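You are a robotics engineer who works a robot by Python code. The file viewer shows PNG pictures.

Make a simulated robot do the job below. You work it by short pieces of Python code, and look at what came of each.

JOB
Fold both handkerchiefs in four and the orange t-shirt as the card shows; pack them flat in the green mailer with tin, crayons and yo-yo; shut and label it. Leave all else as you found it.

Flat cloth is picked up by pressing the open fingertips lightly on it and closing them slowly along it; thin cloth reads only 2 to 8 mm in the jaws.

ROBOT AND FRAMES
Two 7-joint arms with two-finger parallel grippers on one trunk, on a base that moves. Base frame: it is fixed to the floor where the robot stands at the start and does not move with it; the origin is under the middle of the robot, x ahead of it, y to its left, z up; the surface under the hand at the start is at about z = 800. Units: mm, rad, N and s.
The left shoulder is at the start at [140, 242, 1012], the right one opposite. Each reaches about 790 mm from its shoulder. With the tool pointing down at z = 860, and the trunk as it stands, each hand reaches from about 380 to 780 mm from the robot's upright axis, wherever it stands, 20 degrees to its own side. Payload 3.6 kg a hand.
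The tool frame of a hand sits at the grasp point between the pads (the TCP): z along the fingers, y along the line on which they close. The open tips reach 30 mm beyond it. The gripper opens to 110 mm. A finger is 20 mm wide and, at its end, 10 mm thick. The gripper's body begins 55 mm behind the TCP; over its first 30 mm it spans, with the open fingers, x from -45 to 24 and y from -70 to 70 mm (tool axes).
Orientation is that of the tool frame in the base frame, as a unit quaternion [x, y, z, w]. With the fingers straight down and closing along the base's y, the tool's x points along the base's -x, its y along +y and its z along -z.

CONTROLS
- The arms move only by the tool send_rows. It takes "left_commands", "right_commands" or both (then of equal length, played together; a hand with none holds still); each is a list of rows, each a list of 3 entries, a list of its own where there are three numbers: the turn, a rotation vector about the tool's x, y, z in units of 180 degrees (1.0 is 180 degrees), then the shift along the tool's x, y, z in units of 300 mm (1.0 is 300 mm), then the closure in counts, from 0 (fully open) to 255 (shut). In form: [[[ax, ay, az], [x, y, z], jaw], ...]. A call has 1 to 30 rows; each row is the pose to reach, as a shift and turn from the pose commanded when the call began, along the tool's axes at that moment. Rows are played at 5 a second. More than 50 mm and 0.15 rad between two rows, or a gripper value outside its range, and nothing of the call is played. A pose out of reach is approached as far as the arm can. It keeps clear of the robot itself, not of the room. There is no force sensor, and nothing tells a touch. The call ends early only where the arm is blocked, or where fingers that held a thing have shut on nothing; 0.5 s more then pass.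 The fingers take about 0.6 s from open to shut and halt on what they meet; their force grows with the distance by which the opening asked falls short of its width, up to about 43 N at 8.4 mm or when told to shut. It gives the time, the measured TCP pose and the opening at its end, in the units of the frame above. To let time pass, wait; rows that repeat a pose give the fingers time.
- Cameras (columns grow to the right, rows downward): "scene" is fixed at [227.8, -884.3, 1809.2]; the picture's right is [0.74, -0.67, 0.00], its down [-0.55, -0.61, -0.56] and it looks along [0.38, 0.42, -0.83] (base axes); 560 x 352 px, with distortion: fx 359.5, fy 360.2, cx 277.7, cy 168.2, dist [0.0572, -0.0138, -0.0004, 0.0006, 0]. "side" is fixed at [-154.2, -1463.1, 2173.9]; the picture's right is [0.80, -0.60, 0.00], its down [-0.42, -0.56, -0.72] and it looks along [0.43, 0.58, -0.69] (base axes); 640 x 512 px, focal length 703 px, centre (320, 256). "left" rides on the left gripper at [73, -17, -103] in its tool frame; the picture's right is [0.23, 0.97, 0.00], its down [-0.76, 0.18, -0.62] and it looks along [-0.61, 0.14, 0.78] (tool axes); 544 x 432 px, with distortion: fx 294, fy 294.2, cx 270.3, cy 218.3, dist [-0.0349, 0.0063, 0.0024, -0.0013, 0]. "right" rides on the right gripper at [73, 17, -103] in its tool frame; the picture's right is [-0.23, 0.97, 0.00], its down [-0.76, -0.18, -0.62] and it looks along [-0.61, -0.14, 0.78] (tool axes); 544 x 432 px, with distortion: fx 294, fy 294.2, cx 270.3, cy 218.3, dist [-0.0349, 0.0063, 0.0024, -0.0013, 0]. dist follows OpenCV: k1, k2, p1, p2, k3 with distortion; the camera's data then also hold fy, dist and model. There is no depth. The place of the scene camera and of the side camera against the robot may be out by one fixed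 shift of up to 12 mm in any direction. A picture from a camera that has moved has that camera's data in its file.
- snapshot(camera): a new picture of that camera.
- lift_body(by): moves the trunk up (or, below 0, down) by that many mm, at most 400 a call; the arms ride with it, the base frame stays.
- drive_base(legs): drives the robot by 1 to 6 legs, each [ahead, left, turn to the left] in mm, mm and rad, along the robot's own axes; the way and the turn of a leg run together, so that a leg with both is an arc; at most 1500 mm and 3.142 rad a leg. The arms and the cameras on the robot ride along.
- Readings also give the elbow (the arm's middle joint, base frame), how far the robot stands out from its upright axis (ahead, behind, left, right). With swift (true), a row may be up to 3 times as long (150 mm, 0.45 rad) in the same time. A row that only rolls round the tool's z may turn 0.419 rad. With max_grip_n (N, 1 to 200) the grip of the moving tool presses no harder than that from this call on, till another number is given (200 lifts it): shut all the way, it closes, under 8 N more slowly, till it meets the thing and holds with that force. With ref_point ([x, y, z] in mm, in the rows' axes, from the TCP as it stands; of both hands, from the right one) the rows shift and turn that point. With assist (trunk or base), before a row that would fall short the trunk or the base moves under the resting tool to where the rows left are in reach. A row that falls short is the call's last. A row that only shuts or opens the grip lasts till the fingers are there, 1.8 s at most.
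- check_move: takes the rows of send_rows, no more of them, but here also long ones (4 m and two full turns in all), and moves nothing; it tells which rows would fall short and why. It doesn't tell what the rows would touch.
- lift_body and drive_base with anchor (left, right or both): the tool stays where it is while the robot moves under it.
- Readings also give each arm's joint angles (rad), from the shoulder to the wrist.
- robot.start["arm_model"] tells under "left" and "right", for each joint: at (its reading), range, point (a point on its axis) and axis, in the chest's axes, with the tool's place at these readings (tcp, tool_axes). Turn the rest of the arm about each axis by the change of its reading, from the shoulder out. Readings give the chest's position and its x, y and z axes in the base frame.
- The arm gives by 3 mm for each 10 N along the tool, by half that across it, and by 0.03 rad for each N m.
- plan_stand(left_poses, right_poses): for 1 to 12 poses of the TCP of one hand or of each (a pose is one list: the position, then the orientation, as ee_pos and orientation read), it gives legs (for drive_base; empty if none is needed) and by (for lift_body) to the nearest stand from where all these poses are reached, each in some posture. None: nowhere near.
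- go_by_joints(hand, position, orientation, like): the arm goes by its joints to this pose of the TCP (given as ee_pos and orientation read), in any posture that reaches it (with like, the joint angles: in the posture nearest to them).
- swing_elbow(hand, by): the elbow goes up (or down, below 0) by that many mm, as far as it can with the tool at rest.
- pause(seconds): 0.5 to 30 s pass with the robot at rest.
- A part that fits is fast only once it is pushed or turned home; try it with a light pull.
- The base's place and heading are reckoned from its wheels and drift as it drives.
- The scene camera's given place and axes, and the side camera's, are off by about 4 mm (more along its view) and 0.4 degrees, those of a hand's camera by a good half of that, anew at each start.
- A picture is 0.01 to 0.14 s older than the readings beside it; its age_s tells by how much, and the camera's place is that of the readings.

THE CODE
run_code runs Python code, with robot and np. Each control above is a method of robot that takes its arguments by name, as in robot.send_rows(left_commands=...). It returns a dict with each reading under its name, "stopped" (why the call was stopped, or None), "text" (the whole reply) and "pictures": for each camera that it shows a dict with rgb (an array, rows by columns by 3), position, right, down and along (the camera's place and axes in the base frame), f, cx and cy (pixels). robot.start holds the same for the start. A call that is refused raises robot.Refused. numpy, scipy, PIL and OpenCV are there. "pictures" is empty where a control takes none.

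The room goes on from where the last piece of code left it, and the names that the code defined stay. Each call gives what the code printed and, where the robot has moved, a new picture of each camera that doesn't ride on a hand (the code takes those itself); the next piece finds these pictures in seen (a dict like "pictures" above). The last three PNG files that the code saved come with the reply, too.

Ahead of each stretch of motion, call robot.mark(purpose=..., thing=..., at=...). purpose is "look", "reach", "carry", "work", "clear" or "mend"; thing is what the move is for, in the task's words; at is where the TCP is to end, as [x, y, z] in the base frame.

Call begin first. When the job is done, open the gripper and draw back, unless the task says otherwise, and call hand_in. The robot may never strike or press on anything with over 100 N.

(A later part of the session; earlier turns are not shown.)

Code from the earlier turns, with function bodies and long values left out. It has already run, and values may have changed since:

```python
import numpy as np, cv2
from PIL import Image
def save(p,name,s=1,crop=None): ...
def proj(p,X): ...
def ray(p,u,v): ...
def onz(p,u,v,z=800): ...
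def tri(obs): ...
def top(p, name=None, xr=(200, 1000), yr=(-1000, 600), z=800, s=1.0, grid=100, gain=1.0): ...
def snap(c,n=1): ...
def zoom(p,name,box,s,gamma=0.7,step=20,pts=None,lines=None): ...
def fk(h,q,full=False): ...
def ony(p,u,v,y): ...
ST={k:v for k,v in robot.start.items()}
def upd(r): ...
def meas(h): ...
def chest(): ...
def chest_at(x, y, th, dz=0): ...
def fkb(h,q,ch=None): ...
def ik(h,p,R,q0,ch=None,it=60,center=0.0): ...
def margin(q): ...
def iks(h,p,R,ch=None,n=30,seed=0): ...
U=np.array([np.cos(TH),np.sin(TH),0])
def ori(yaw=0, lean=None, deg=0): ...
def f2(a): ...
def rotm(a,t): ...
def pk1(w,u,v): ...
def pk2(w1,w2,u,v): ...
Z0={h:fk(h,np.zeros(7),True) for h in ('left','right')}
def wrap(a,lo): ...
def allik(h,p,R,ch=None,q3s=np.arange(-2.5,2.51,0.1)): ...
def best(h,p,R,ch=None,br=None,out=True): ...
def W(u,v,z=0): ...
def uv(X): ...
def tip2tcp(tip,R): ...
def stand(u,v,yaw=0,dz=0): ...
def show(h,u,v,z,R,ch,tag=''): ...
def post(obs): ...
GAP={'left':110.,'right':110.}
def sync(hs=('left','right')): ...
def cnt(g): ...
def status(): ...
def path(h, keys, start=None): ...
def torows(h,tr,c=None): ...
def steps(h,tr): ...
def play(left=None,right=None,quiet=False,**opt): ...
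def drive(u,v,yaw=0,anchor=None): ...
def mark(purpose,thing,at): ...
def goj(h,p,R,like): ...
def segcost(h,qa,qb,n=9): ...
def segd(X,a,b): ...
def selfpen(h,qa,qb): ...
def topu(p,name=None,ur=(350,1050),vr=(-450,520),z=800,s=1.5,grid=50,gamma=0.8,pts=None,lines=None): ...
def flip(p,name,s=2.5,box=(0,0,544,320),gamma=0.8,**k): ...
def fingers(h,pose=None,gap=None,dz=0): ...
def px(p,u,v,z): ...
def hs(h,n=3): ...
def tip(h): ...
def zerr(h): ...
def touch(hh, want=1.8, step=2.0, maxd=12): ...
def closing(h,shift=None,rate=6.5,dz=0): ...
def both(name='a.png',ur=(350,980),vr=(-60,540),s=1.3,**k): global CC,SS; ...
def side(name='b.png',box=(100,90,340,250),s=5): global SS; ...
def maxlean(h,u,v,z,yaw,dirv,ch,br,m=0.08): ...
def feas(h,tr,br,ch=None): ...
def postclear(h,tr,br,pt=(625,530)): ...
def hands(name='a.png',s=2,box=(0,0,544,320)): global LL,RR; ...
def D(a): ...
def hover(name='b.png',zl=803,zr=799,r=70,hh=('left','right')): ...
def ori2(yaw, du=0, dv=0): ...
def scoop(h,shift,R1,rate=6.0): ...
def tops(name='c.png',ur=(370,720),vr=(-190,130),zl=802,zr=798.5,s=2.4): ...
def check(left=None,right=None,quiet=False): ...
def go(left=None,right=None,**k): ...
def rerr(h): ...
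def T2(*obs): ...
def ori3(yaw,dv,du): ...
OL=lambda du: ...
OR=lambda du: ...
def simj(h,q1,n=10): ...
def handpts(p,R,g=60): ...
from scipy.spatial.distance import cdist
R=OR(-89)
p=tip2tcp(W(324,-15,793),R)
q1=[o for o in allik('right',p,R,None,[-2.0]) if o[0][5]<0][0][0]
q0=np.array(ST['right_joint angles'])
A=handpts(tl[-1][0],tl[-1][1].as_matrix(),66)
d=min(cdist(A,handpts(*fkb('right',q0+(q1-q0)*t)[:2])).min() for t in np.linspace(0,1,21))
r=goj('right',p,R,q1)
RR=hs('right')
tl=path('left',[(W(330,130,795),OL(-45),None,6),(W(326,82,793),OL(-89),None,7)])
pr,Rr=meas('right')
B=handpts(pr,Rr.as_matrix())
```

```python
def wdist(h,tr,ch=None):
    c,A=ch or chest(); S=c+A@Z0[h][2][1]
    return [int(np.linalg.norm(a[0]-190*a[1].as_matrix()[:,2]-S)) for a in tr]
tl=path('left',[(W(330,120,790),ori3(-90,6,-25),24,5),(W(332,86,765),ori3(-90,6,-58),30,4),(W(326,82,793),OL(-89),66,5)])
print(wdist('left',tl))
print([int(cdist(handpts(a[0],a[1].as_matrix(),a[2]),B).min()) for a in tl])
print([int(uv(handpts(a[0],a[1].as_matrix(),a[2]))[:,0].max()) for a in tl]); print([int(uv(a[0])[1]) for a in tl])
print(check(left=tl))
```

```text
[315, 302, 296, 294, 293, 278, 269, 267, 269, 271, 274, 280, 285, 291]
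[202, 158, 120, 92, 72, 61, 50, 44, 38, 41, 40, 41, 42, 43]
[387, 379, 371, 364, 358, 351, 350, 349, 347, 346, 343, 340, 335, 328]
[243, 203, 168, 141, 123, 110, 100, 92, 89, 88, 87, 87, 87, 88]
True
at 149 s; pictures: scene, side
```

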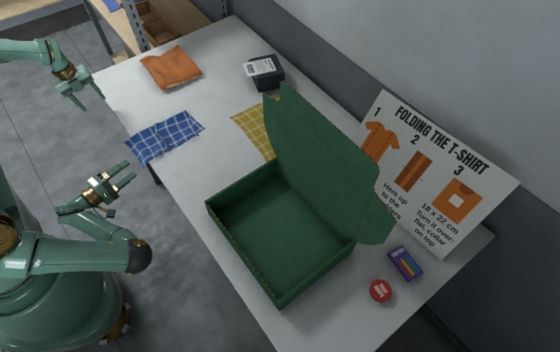

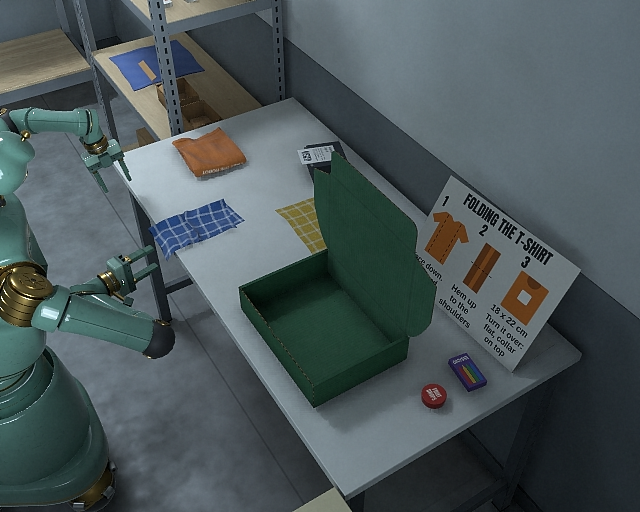

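```python
tl=path('left',[(W(318,120,790),ori3(-90,6,-25),24,5),(W(320,86,765),ori3(-90,6,-58),30,4),(W(324,82,793),OL(-89),66,5)])
go(left=tl)
LL=hs('left');RR=hs('right')
def edge_lines(u=381,z=799): return [[W(u,-60,z),W(u,140,z)]]
zoom(LL,'a.png',(150,20,400,300),3.6,step=20,lines=edge_lines()); zoom(RR,'b.png',(150,20,400,300),3.6,step=20,lines=edge_lines())
```

```text
l uv [294.2  87.8 793.5] tip [323.5  81.4 793.1] err [-0.5 -0.5 -0. ] 0.005 gap 65.7 q [1.5, 0.42, -2.15, 2.34, 0.22, -2.45, 1.17] el [237.2 374.1 876.9]
r uv [295.1 -21.7 793.7] tip [324.4 -15.4 793.2] err [ 0.3 -0.7  0.4] 0.004 gap 59.5 q [1.31, 0.47, -1.96, 2.31, -0.03, -2.22, 0.85] el [ 205.7 -331.2  835.9]
base [-166.    28.9] 0.1 chest [ -44.4   27.4 1017.3] t 152.8 stopped None
at 153 s; pictures: scene, side, a.png, b.png
```

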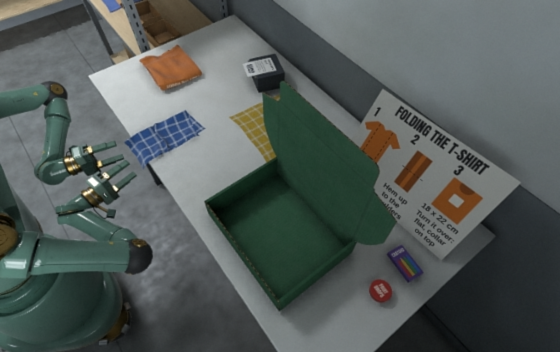

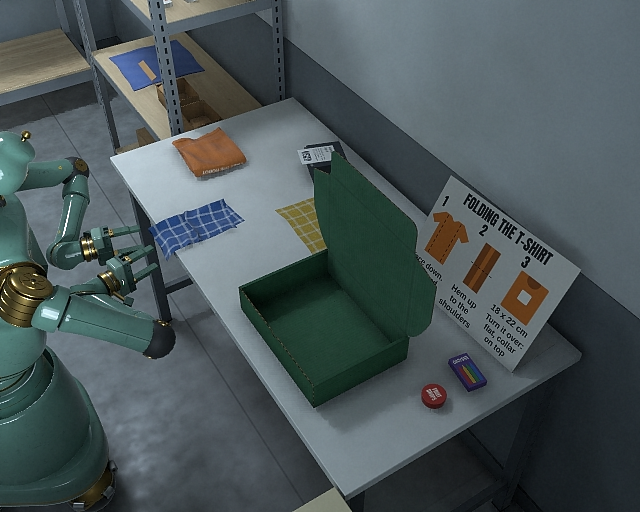

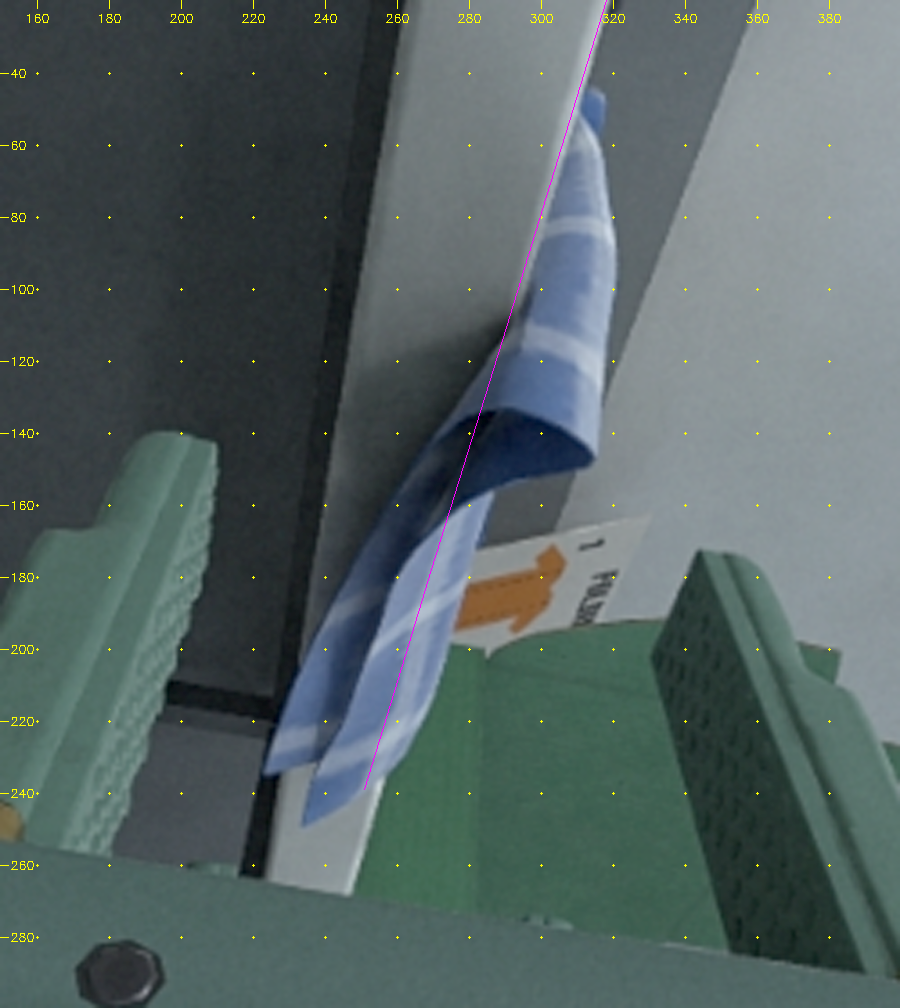

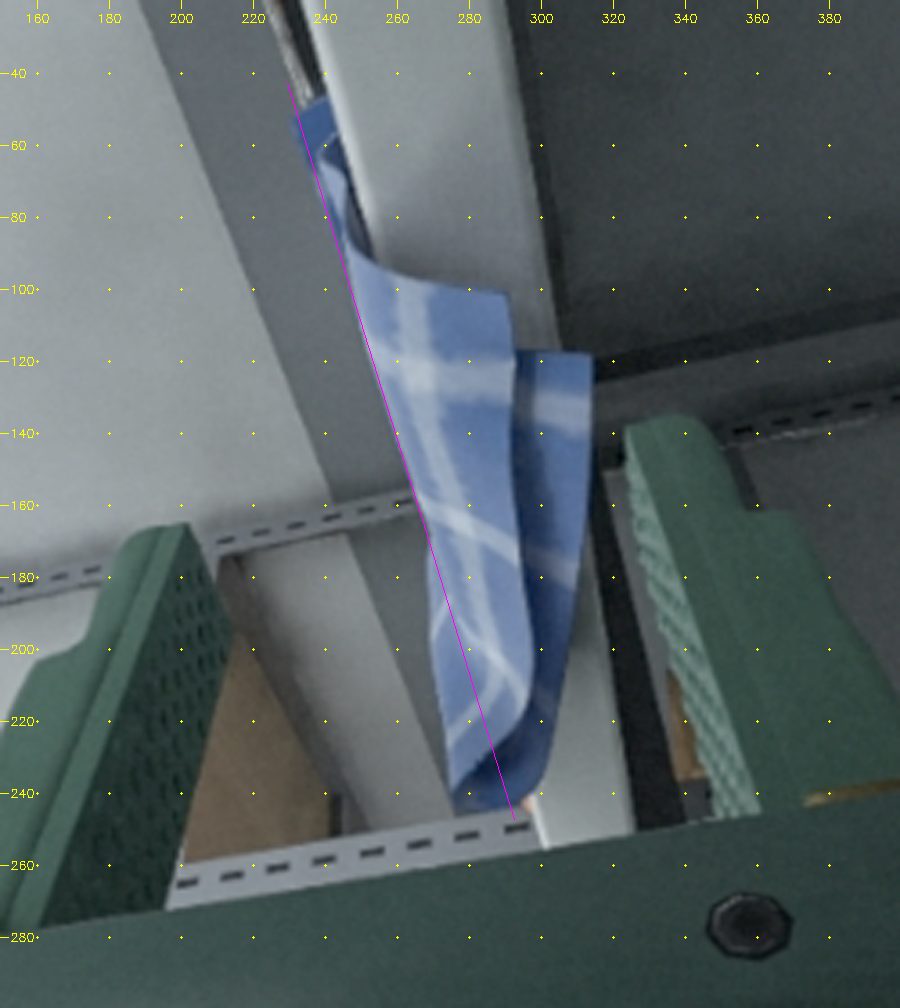

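```python
print(uv(LL['position']),uv(RR['position']))
for n,a,b in (('top corner',(233.5,249),(290.5,101)),('low corner',(223,235),(313.5,118)),('top stripe1',(237.5,235),(292.5,125)),('low stripe1',(226.5,226),(313,135)),('top stripe2',(252,202),(294,174)),('low stripe2',(240,190),(309,180)),('crease top',(315,147),(274.5,239))):
    X,e=tri([(LL,*a),(RR,*b)]); print(n,uv(X),np.round(e,1))
# table front face: top and bottom edge
def onu(p,x,y,u):
    d=ray(p,x,y); t=(u-p['position']@U)/(d@U); return uv(p['position']+t*d)
for u in (378,382,386):
    print(u,'L top',onu(LL,318.5,5,u),onu(LL,247,266,u),'L bot',onu(LL,261,5,u),onu(LL,224,260,u),'R top',onu(RR,233,5,u),onu(RR,301,254,u),'R bot',onu(RR,290,5,u),onu(RR,325,250,u))
```

```text
[209.4 181.4 775.4] [ 209.7 -113.9  775.8]
top corner [349.9 -35.9 778.3] [4.6 4.6]
low corner [352.2 -21.9 767.5] [4.4 4.4]
top stripe1 [353.6 -19.5 779.3] [4.3 4.3]
low stripe1 [353.4 -10.2 768.9] [4.4 4.4]
top stripe2 [357.2  20.2 784.4] [4.1 4.1]
low stripe2 [358.1  29.  774.6] [3.5 3.5]
crease top [352.6  83.2 811.5] [3.9 3.9]
378 L top [378.  144.5 796.8] [ 378.  -109.   803.6] L bot [378.  137.8 769.8] [ 378.  -104.6  777. ] R top [378.  -76.5 791.5] [378.  151.5 792. ] R bot [378.  -69.9 764.7] [378.  152.  766.5]
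382 L top [382.  143.6 797.3] [ 382.  -115.8  804.2] L bot [382.  136.8 769.7] [ 382.  -111.3  777. ] R top [382.  -75.6 791.8] [382.  157.8 792.3] R bot [382.  -68.9 764.4] [382.  158.4 766.3]
386 L top [386.  142.8 797.8] [ 386.  -122.7  804.9] L bot [386.  135.7 769.5] [ 386.  -118.1  777.1] R top [386.  -74.7 792.2] [386.  164.1 792.7] R bot [386.  -67.8 764.2] [386.  164.7 766. ]
at 153 s; pictures: none, as the robot has not moved
```

```python
mark('reach','blue handkerchief',tip2tcp(W(370,73,797),OL(-89)))
tl=path('left',[(W(340,75,797),None,64,2),(W(370,73,797),None,64,3)])
tr=path('right',[(W(340,-6,788),None,70,2),(W(370,-3,788),None,70,3)])
go(left=tl,right=tr)
LL=hs('left');RR=hs('right')
Image.fromarray(np.hstack([zoom(LL,None,(150,20,400,300),2.8,step=20,lines=edge_lines(380,798)), zoom(RR,None,(150,20,400,300),2.8,step=20,lines=edge_lines(380,792))])).save('a.png')
CC=snap('scene',4);SS=snap('side',4)
Ls=fingers('left')+fingers('right')+[[W(381,-100,800),W(381,200,800)]]
Image.fromarray(np.hstack([zoom(CC,None,(100,120,170,190),10,step=0,lines=Ls),zoom(SS,None,(120,205,190,275),10,step=0,lines=Ls)])).save('b.png')
```

```text
l uv [340.8  79.8 797.3] tip [370.1  73.4 796.8] err [ 0.2  0.6 -0.2] 0.006 gap 62.9 q [1.62, 0.4, -2.15, 2.24, 0.24, -2.26, 1.15] el [253.9 369.6 909.9]
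r uv [341.1 -10.  788.8] tip [370.4  -3.8 788.3] err [ 0.4 -0.8  0.4] 0.005 gap 69.4 q [1.4, 0.44, -1.94, 2.18, 0.01, -2.08, 0.87] el [ 223.9 -322.8  858.1]
base [-166.    28.9] 0.1 chest [ -44.6   27.5 1017.8] t 154.2 stopped None
at 154 s; pictures: scene, side, a.png, b.png
```

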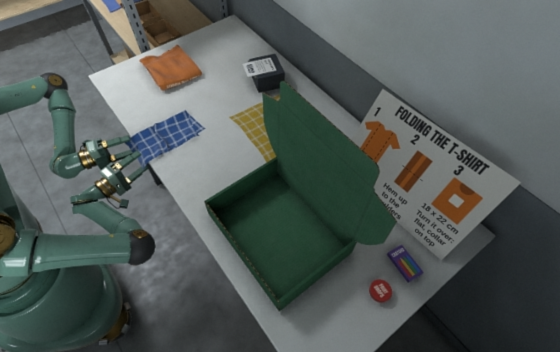

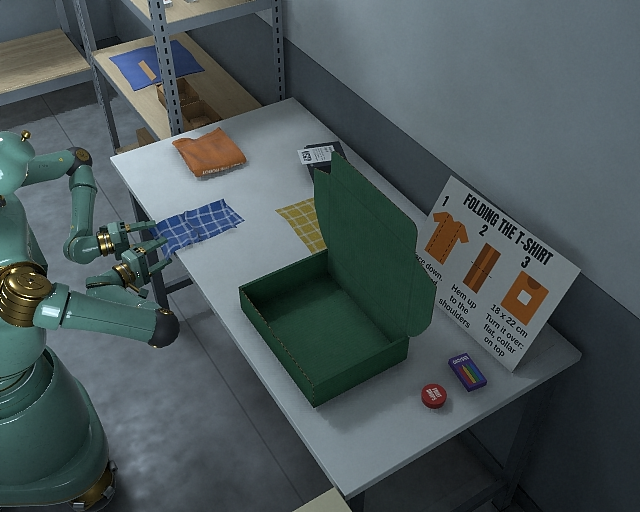

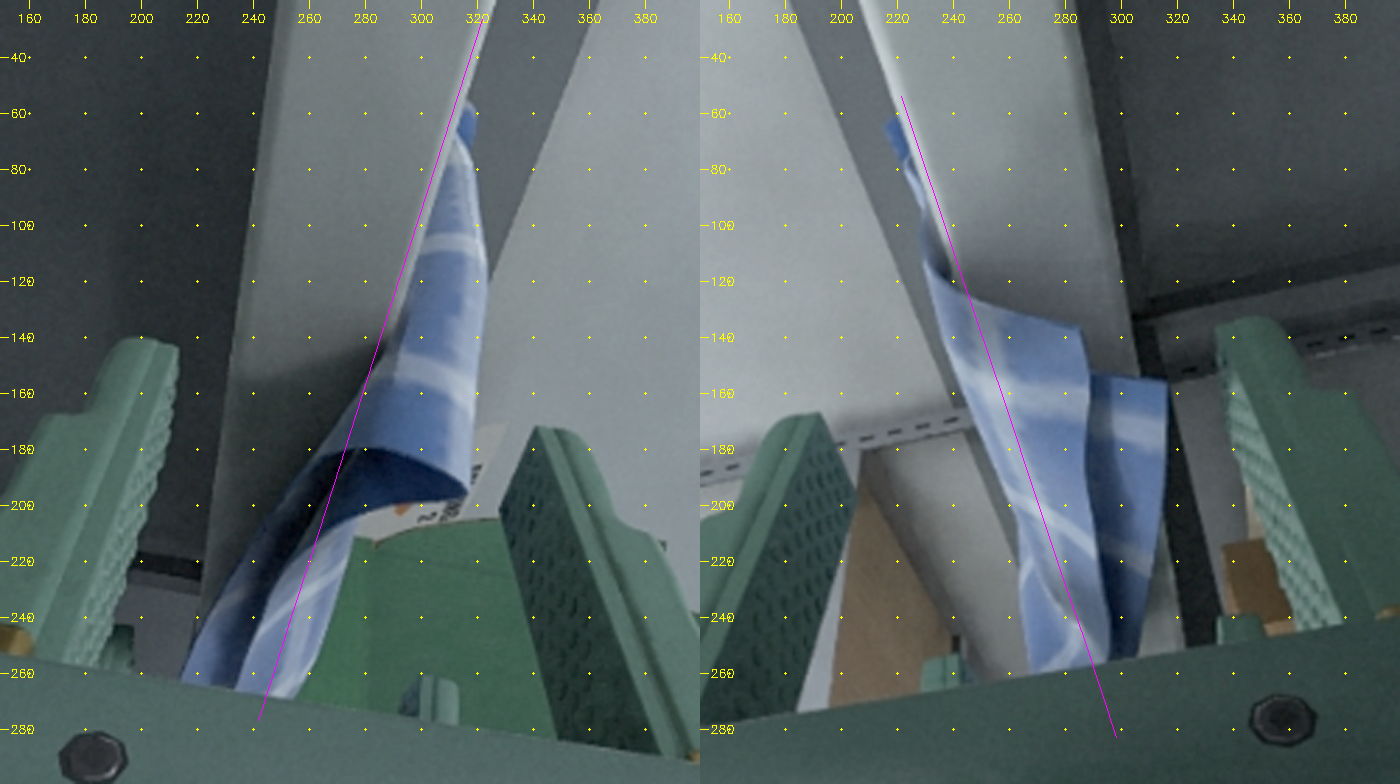

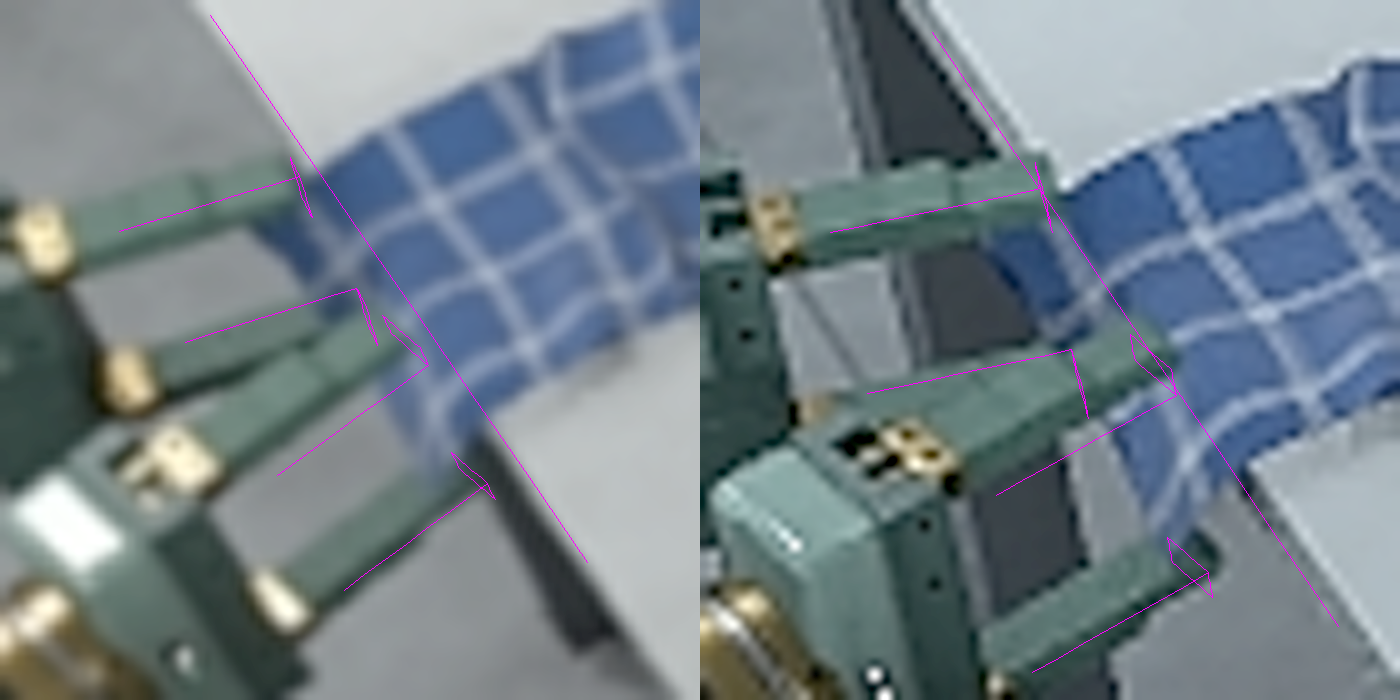

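```python
mark('work','blue handkerchief',tip2tcp(W(370,73,802),OL(-89)))
tl=path('left',[(W(371,73,800),None,40,3),(W(370,73,802),None,13,4),(None,None,0,1),(None,None,0,2)])
tr=path('right',[(W(372,-3,790),None,44,3),(W(369,-3,796),None,13,4),(None,None,0,1),(None,None,0,2)])
go(left=tl,right=tr)
LL=hs('left');RR=hs('right')
Image.fromarray(np.hstack([zoom(LL,None,(180,60,380,290),3.5,step=0), zoom(RR,None,(160,60,360,290),3.5,step=0)])).save('a.png')
CC=snap('scene',4);SS=snap('side',4)
Image.fromarray(np.hstack([zoom(CC,None,(100,110,190,190),8,step=0),zoom(SS,None,(130,190,220,270),8,step=0)])).save('b.png')
```

```text
STOPPED clock: 156.8
left_ee_pos: [346.5, 49.5, 802.5]
left_orientation: [0.574, 0.426, 0.416, 0.563]
left_finger_gap: 11.8
left_joint angles: [1.635, 0.401, -2.142, 2.253, 0.271, -2.278, 1.162]
left_elbow: [286.0, 344.9, 914.0]
right_ee_pos: [338.0, -39.6, 796.3]
right_orientation: [0.534, -0.474, 0.464, -0.525]
right_finger_gap: 11.2
right_joint angles: [1.403, 0.443, -1.922, 2.208, 0.024, -2.082, 0.85]
right_elbow: [195.1, -341.9, 858.9]
left joints allow a turn about the tool's z of: [5.061, -4.014]
right joints allow a turn about the tool's z of: [3.84, -5.061]
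trunk travel left (down, up): [-131.0, 632.0]
robot x, y, heading: [-162.8, 43.3, -0.085]
stands out: [540.0, 300.0, 420.0, 420.0]
chest position: [-41.9, 31.4, 1017.6]
chest axes: [[0.9376, -0.0833, -0.3377], [0.0885, 0.9961, 0.0], [0.3364, -0.0298, 0.9412]]
stopped in row 7 (right hand): the held thing left the tool; the commanded pose is now the measured one
l uv [340.9  79.5 802.5] tip [370.2  73.3 801.9] err [0. 0. 0.] 0.0 gap 11.8 q [1.64, 0.4, -2.14, 2.25, 0.27, -2.28, 1.16] el [254.9 368.5 914. ]
r uv [340.2 -10.  796.3] tip [369.5  -3.8 795.7] err [0. 0. 0.] 0.0 gap 11.2 q [1.4, 0.44, -1.92, 2.21, 0.02, -2.08, 0.85] el [ 224.2 -323.6  858.9]
base [-166.    28.9] 0.1 chest [ -44.5   27.6 1017.6] t 156.8 stopped stopped in row 7 (right hand): the held thing left the tool; the commanded pose is now the measured one
at 157 s; pictures: scene, side, a.png, b.png
```

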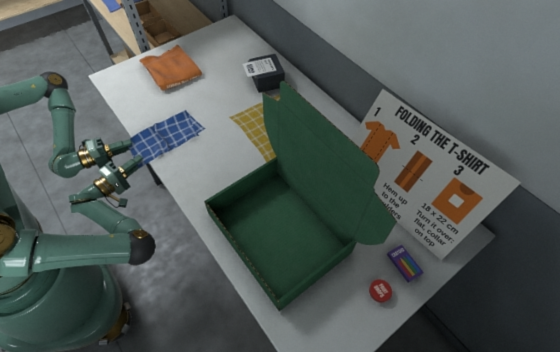

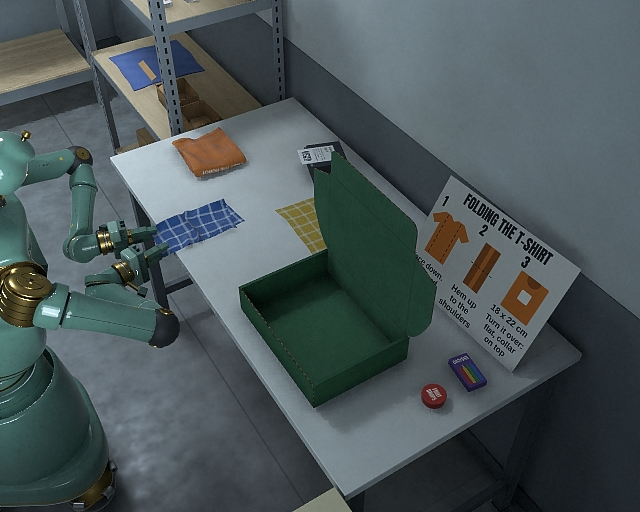

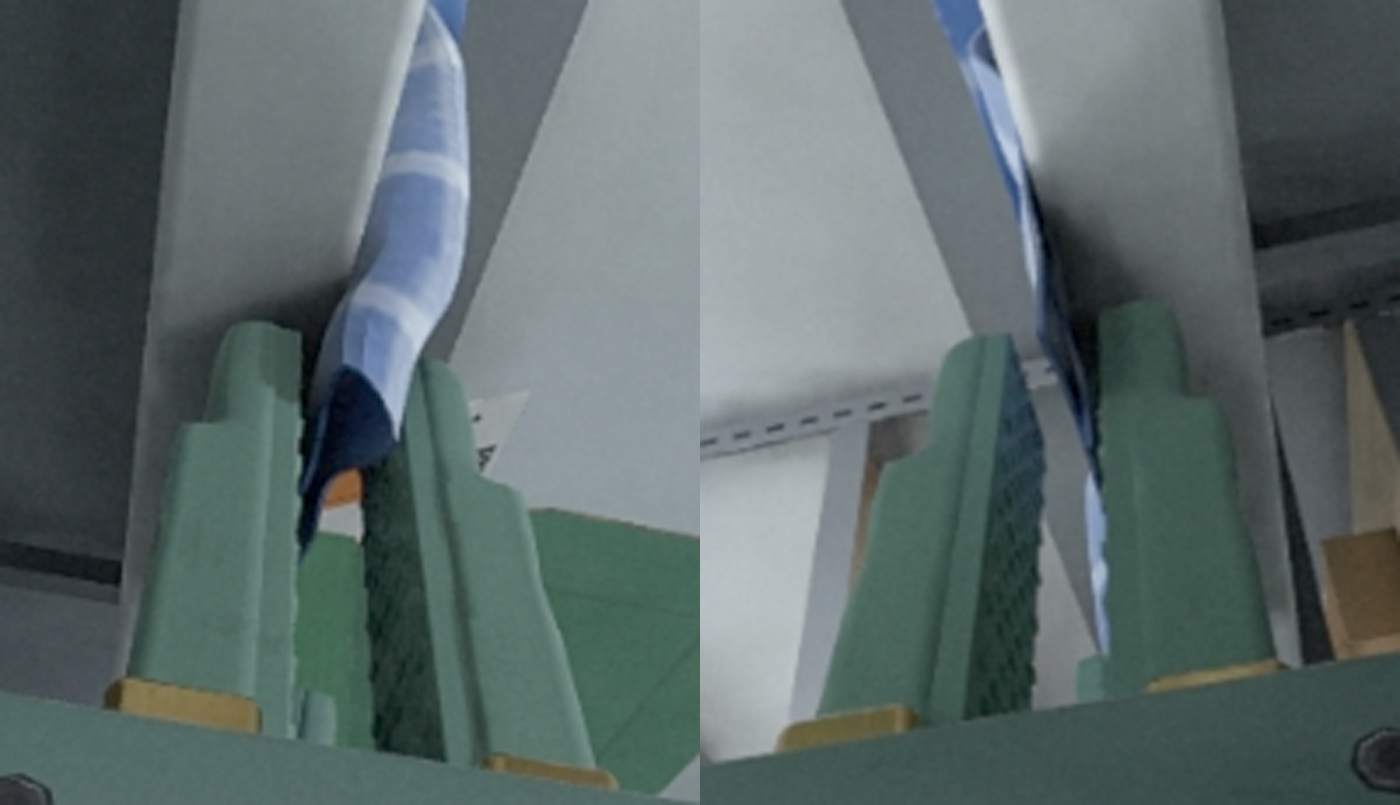

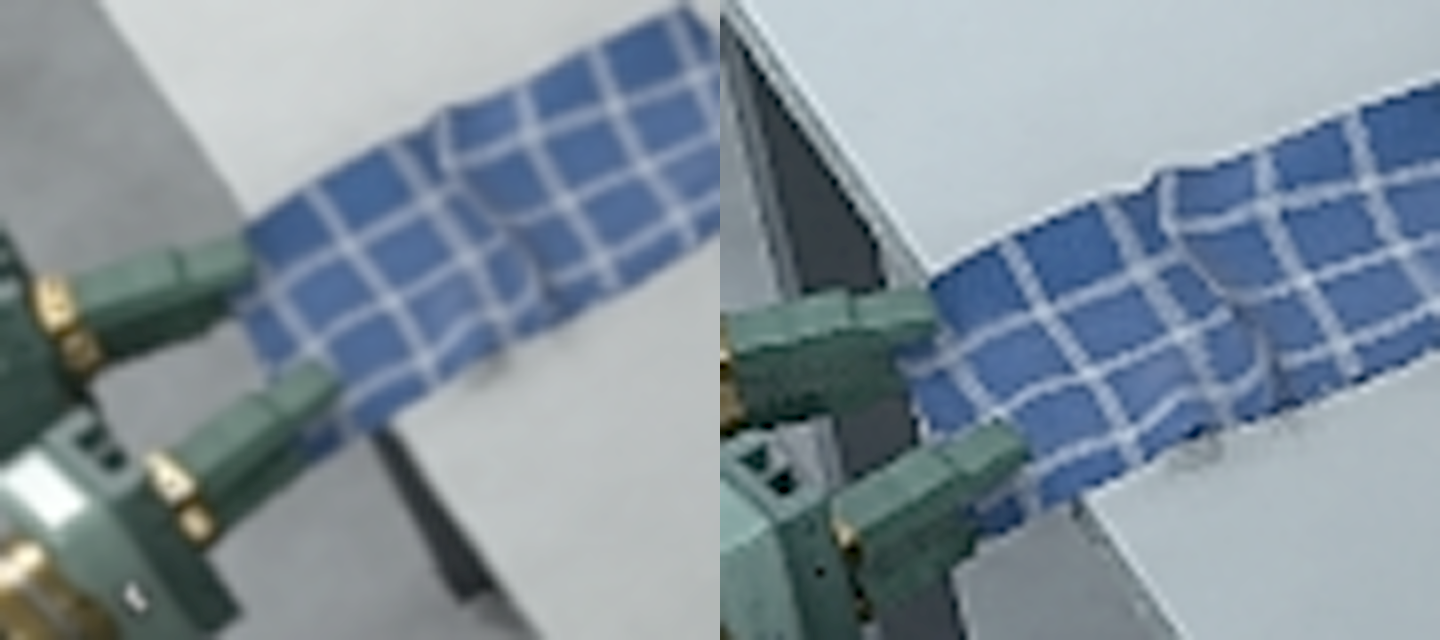

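```python
GAP['left']=GAP['right']=0
play(left=path('left',[(None,None,0,2)]),right=path('right',[(None,None,0,2)]))
LL=hs('left');RR=hs('right')
Image.fromarray(np.hstack([zoom(LL,None,(180,60,380,290),3.5,step=0), zoom(RR,None,(160,60,360,290),3.5,step=0)])).save('a.png')
both('b.png',ur=(300,680),vr=(-100,180),s=2.4,grid=20)
```

```text
l uv [340.6  79.3 802.4] tip [369.9  73.1 801.7] err [-0.3 -0.2 -0.1] 0.002 gap 2.8 q [1.63, 0.4, -2.14, 2.25, 0.27, -2.28, 1.16] el [254.9 367.6 913.8]
r uv [339.9 -10.  796.3] tip [369.2  -3.8 795.7] err [-0.3 -0.   0. ] 0.002 gap 2.2 q [1.4, 0.44, -1.92, 2.21, 0.02, -2.08, 0.85] el [ 224.2 -323.6  858. ]
base [-166.    28.9] 0.1 chest [ -44.5   27.5 1017.6] t 162.1 stopped None
at 162 s; pictures: scene, side, a.png, b.png
```

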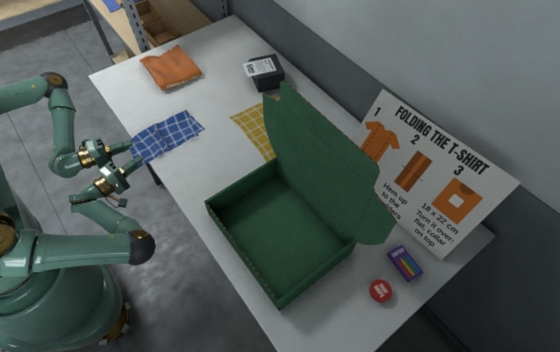

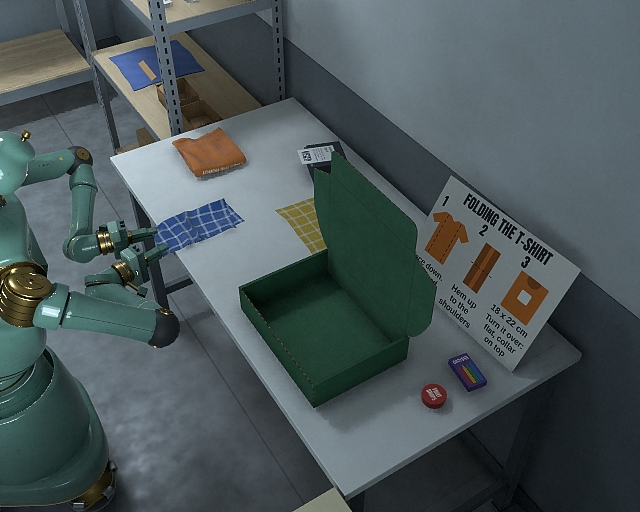

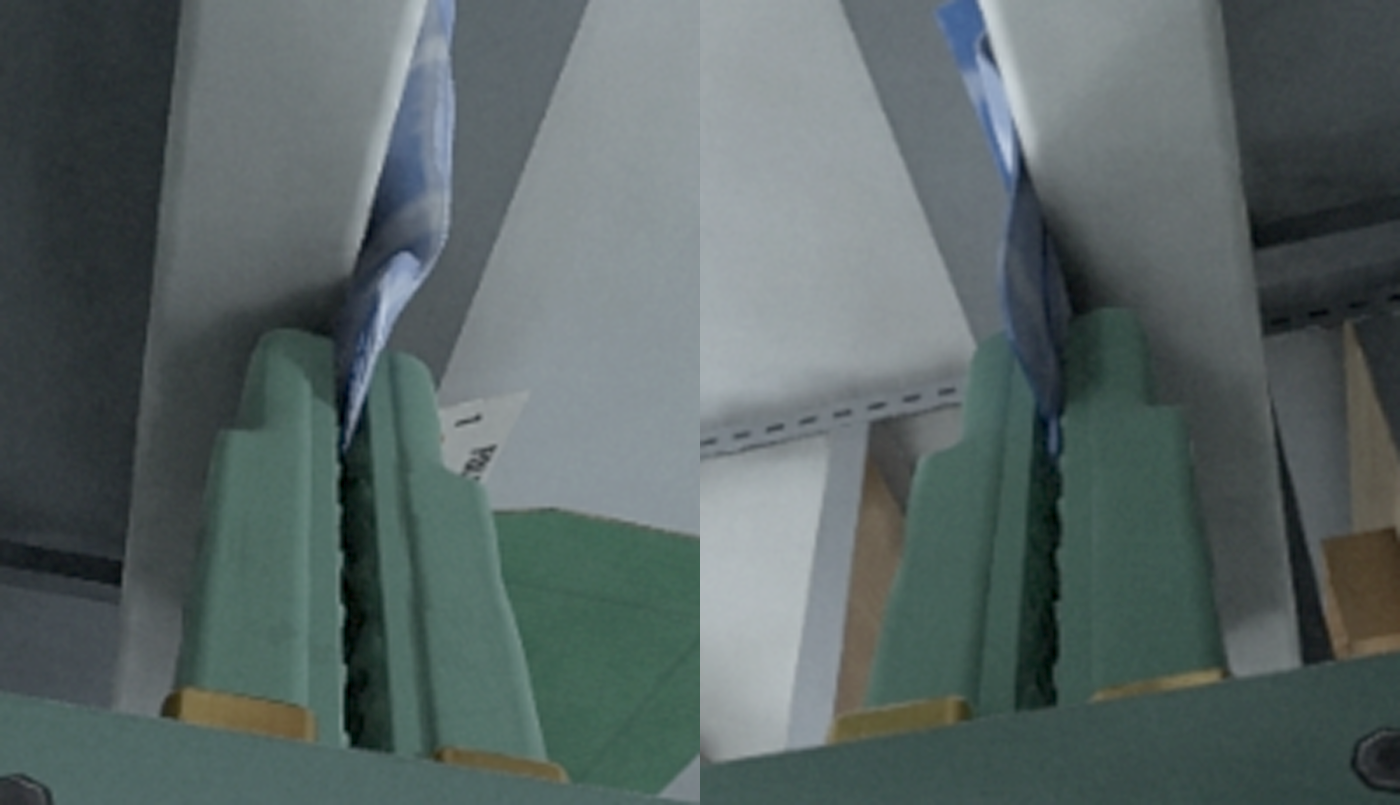

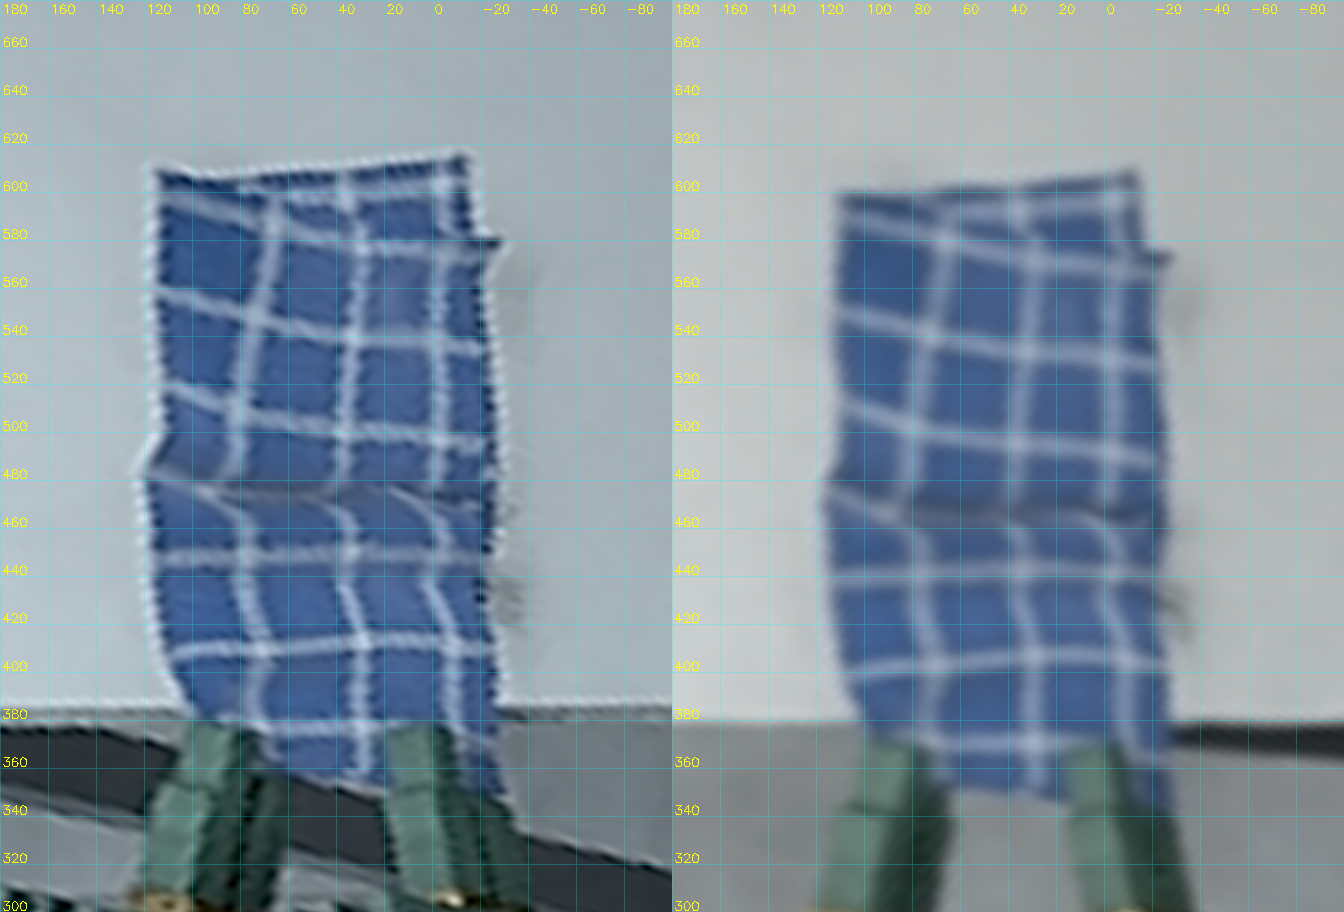

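```python
PV={'left':72.0,'right':-2.5}; PDZ={'left':0,'right':-5}; PDU={'left':0,'right':0}
def pair(keys,gap=None):
    # keys: (u,z,du,rows[,gap])
    return {h:path(h,[(W(k[0]+PDU[h],PV[h],k[1]+PDZ[h]),O(k[2]),(k[4] if len(k)>4 else None),k[3]) for k in keys]) for h,O in (('left',OL),('right',OR))}
mark('work','blue handkerchief',tip2tcp(W(448,72,1012),OL(-42)))
T=pair([(380,850,-82,3),(415,935,-64,5),(448,1012,-42,6)])
print(wdist('left',T['left']))
go(**T)
def sidepics(name,b1,b2,s=6):
    global CC,SS
    CC=snap('scene',4);SS=snap('side',4)
    a=zoom(CC,None,b1,s,step=0);b=zoom(SS,None,b2,s,step=0); n=min(a.shape[0],b.shape[0]); Image.fromarray(np.hstack([a[:n],b[:n]])).save(name)
sidepics('a.png',(80,50,200,190),(110,130,230,270))
hands('b.png',s=1.5,box=(0,0,544,320))
```

```text
[298, 287, 278, 270, 268, 272, 279, 290, 304, 320, 337, 357, 376, 397]
l uv [ 428.    77.6 1033.8] tip [ 447.6   71.3 1012. ] err [-0.4 -0.6 -0. ] 0.003 gap 2.2 q [2.27, 0.51, -1.45, 1.9, 1.79, -1.68, 0.31] el [ 242.5  394.7 1113.8]
r uv [ 428.5   -8.3 1028.7] tip [ 448.1   -2.  1006.9] err [ 0.1  0.4 -0.1] 0.004 gap 2.2 q [1.95, 0.37, -1.09, 1.88, 1.77, -2.1, 0.41] el [ 273.6 -303.1 1034. ]
base [-166.    28.9] 0.1 chest [ -44.3   27.5 1017.3] t 165.4 stopped None
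at 166 s; pictures: scene, side, a.png, b.png
```

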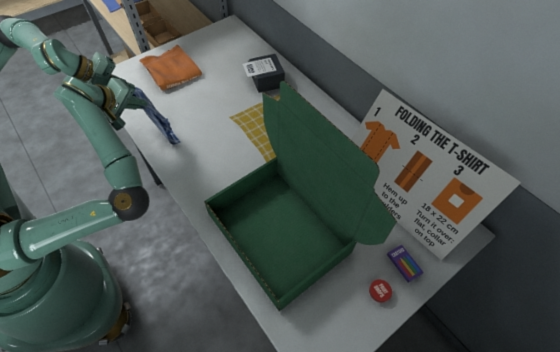

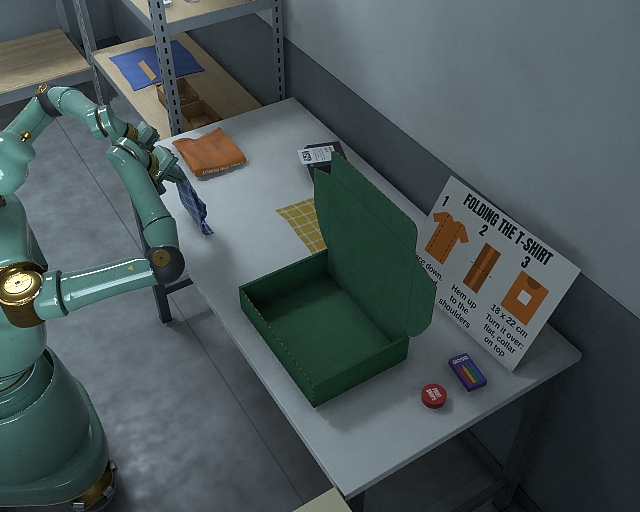

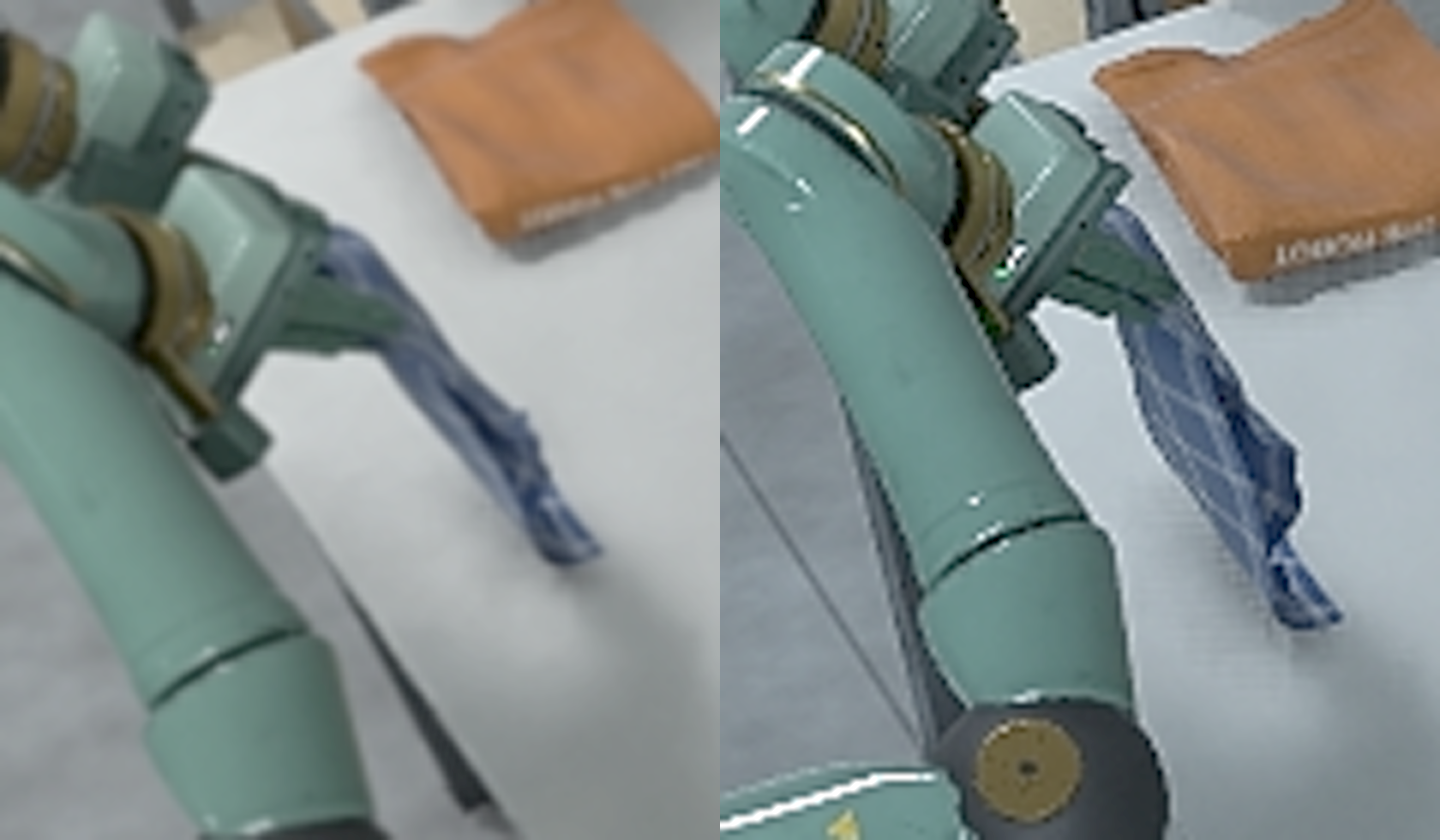

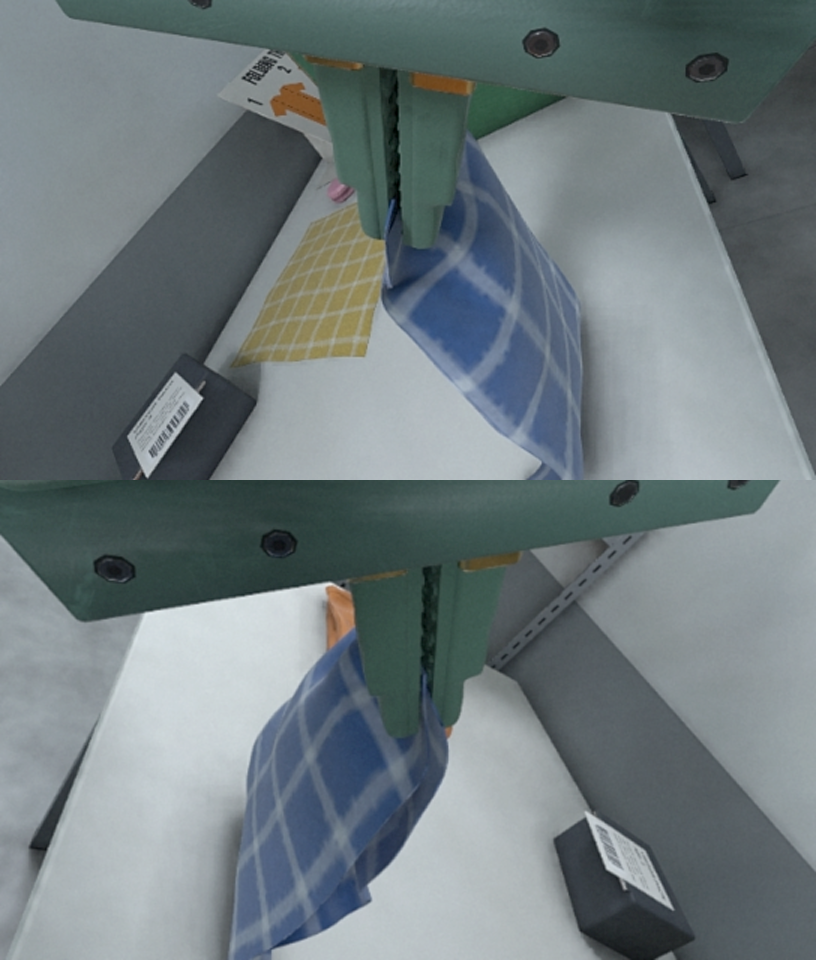

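```python
a=zoom(CC,None,(135,85,195,150),12,step=10);b=zoom(SS,None,(170,175,230,240),12,step=10); Image.fromarray(np.hstack([a,b])).save('a.png')
for x,y in ((180,141.5),(173,143.5)): print(uv(onz(CC,x,y,802)))
for x,y in ((213,232.5),(205,234)): print(uv(onz(SS,x,y,802)))
Image.fromarray(np.hstack([zoom(LL,None,(130,0,330,230),3.5,step=20), zoom(RR,None,(220,0,420,230),3.5,step=20)])).save('b.png')
```

```text
[507.7 -15.9 802. ]
[483.8  -9.2 802. ]
[512.3 -15.8 802. ]
[489.7  -9.4 802. ]
at 166 s; pictures: a.png, b.png
```

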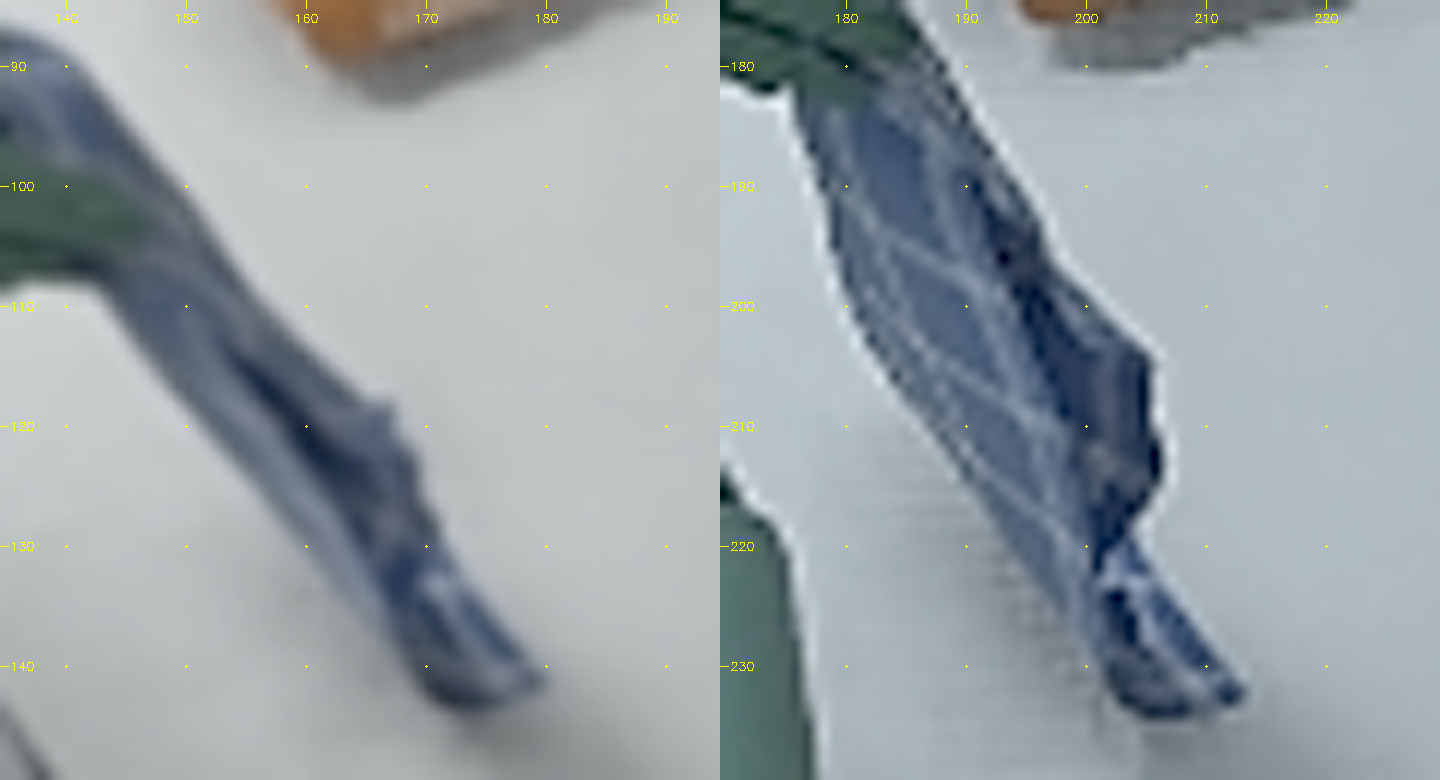

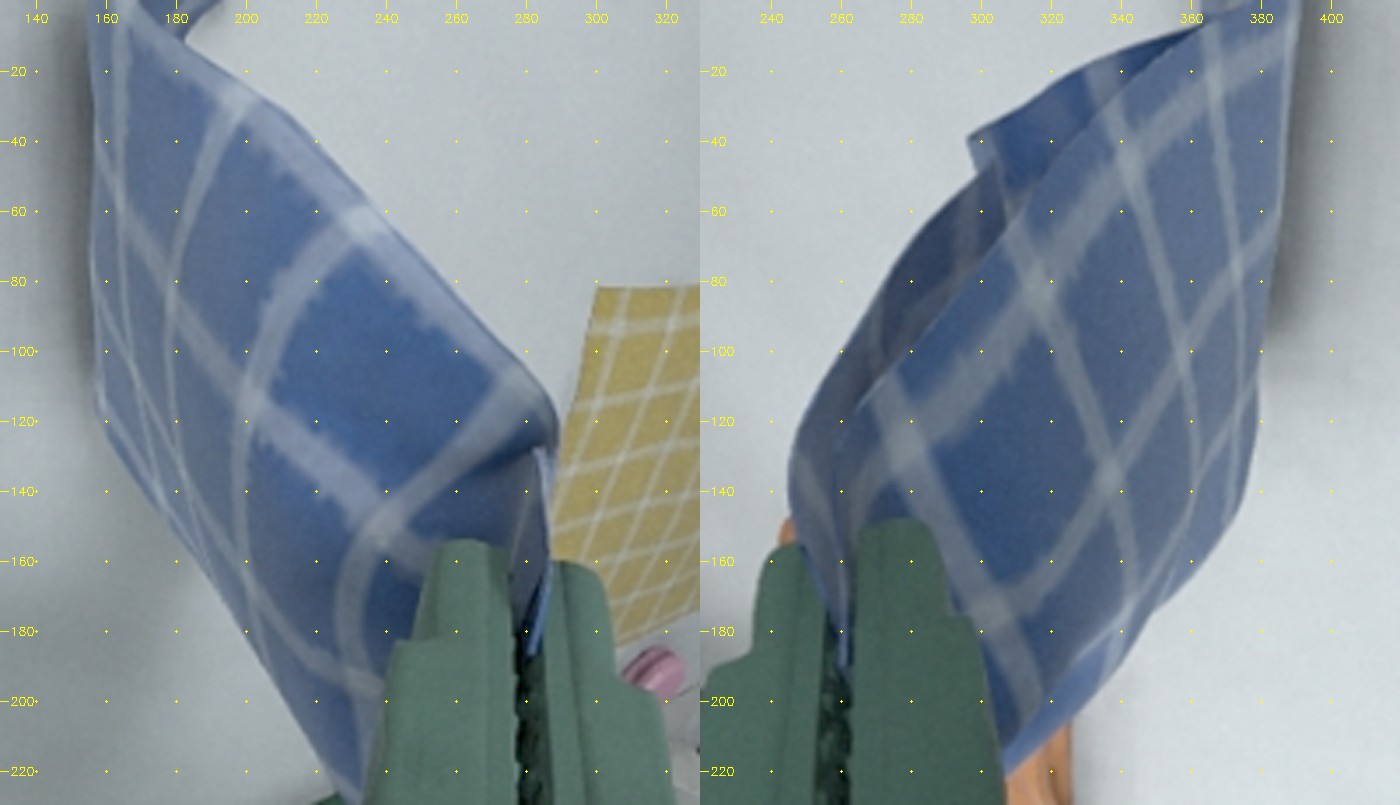

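```python
print(T2((CC,167,118),(SS,205,204)),uv(onz(CC,167,118,805)),uv(onz(SS,205,204,805)))
print(T2((CC,169,123),(SS,206.5,213)))
print('RR kink',T2((RR,296,39),(CC,167,118)),T2((RR,296,39),(SS,205,204)),T2((RR,296,39),(SS,206.5,213)),uv(onz(RR,296,39,800)))
print('LL',uv(onz(LL,192,1,803)),uv(onz(LL,182,10,803)))
print(uv(LL['position']),uv(RR['position']))
```

```text
([505.4946410034249, 12.19836911199109, 897.0770973717016], [6.5, 6.5]) [522.3 108.2 805. ] [546.6 110.9 805. ]
([512.5890119839381, 35.232093424580654, 844.9453177758926], [8.5, 8.5])
RR kink ([489.141932836891, -23.58215771671888, 929.3911182388362], [9.7, 9.7]) ([495.82993624580587, -22.679341914780824, 915.8913100944405], [4.7, 4.7]) ([503.35270607022323, -18.58250292324527, 890.3911174325432], [6.4, 6.4]) [584.2  27.2 800. ]
LL [519.6  77.9 803. ] [509.6  70.7 803. ]
[ 357.8  171.2 1083.2] [ 357.8 -100.6 1079.1]
at 166 s; pictures: none, as the robot has not moved
```

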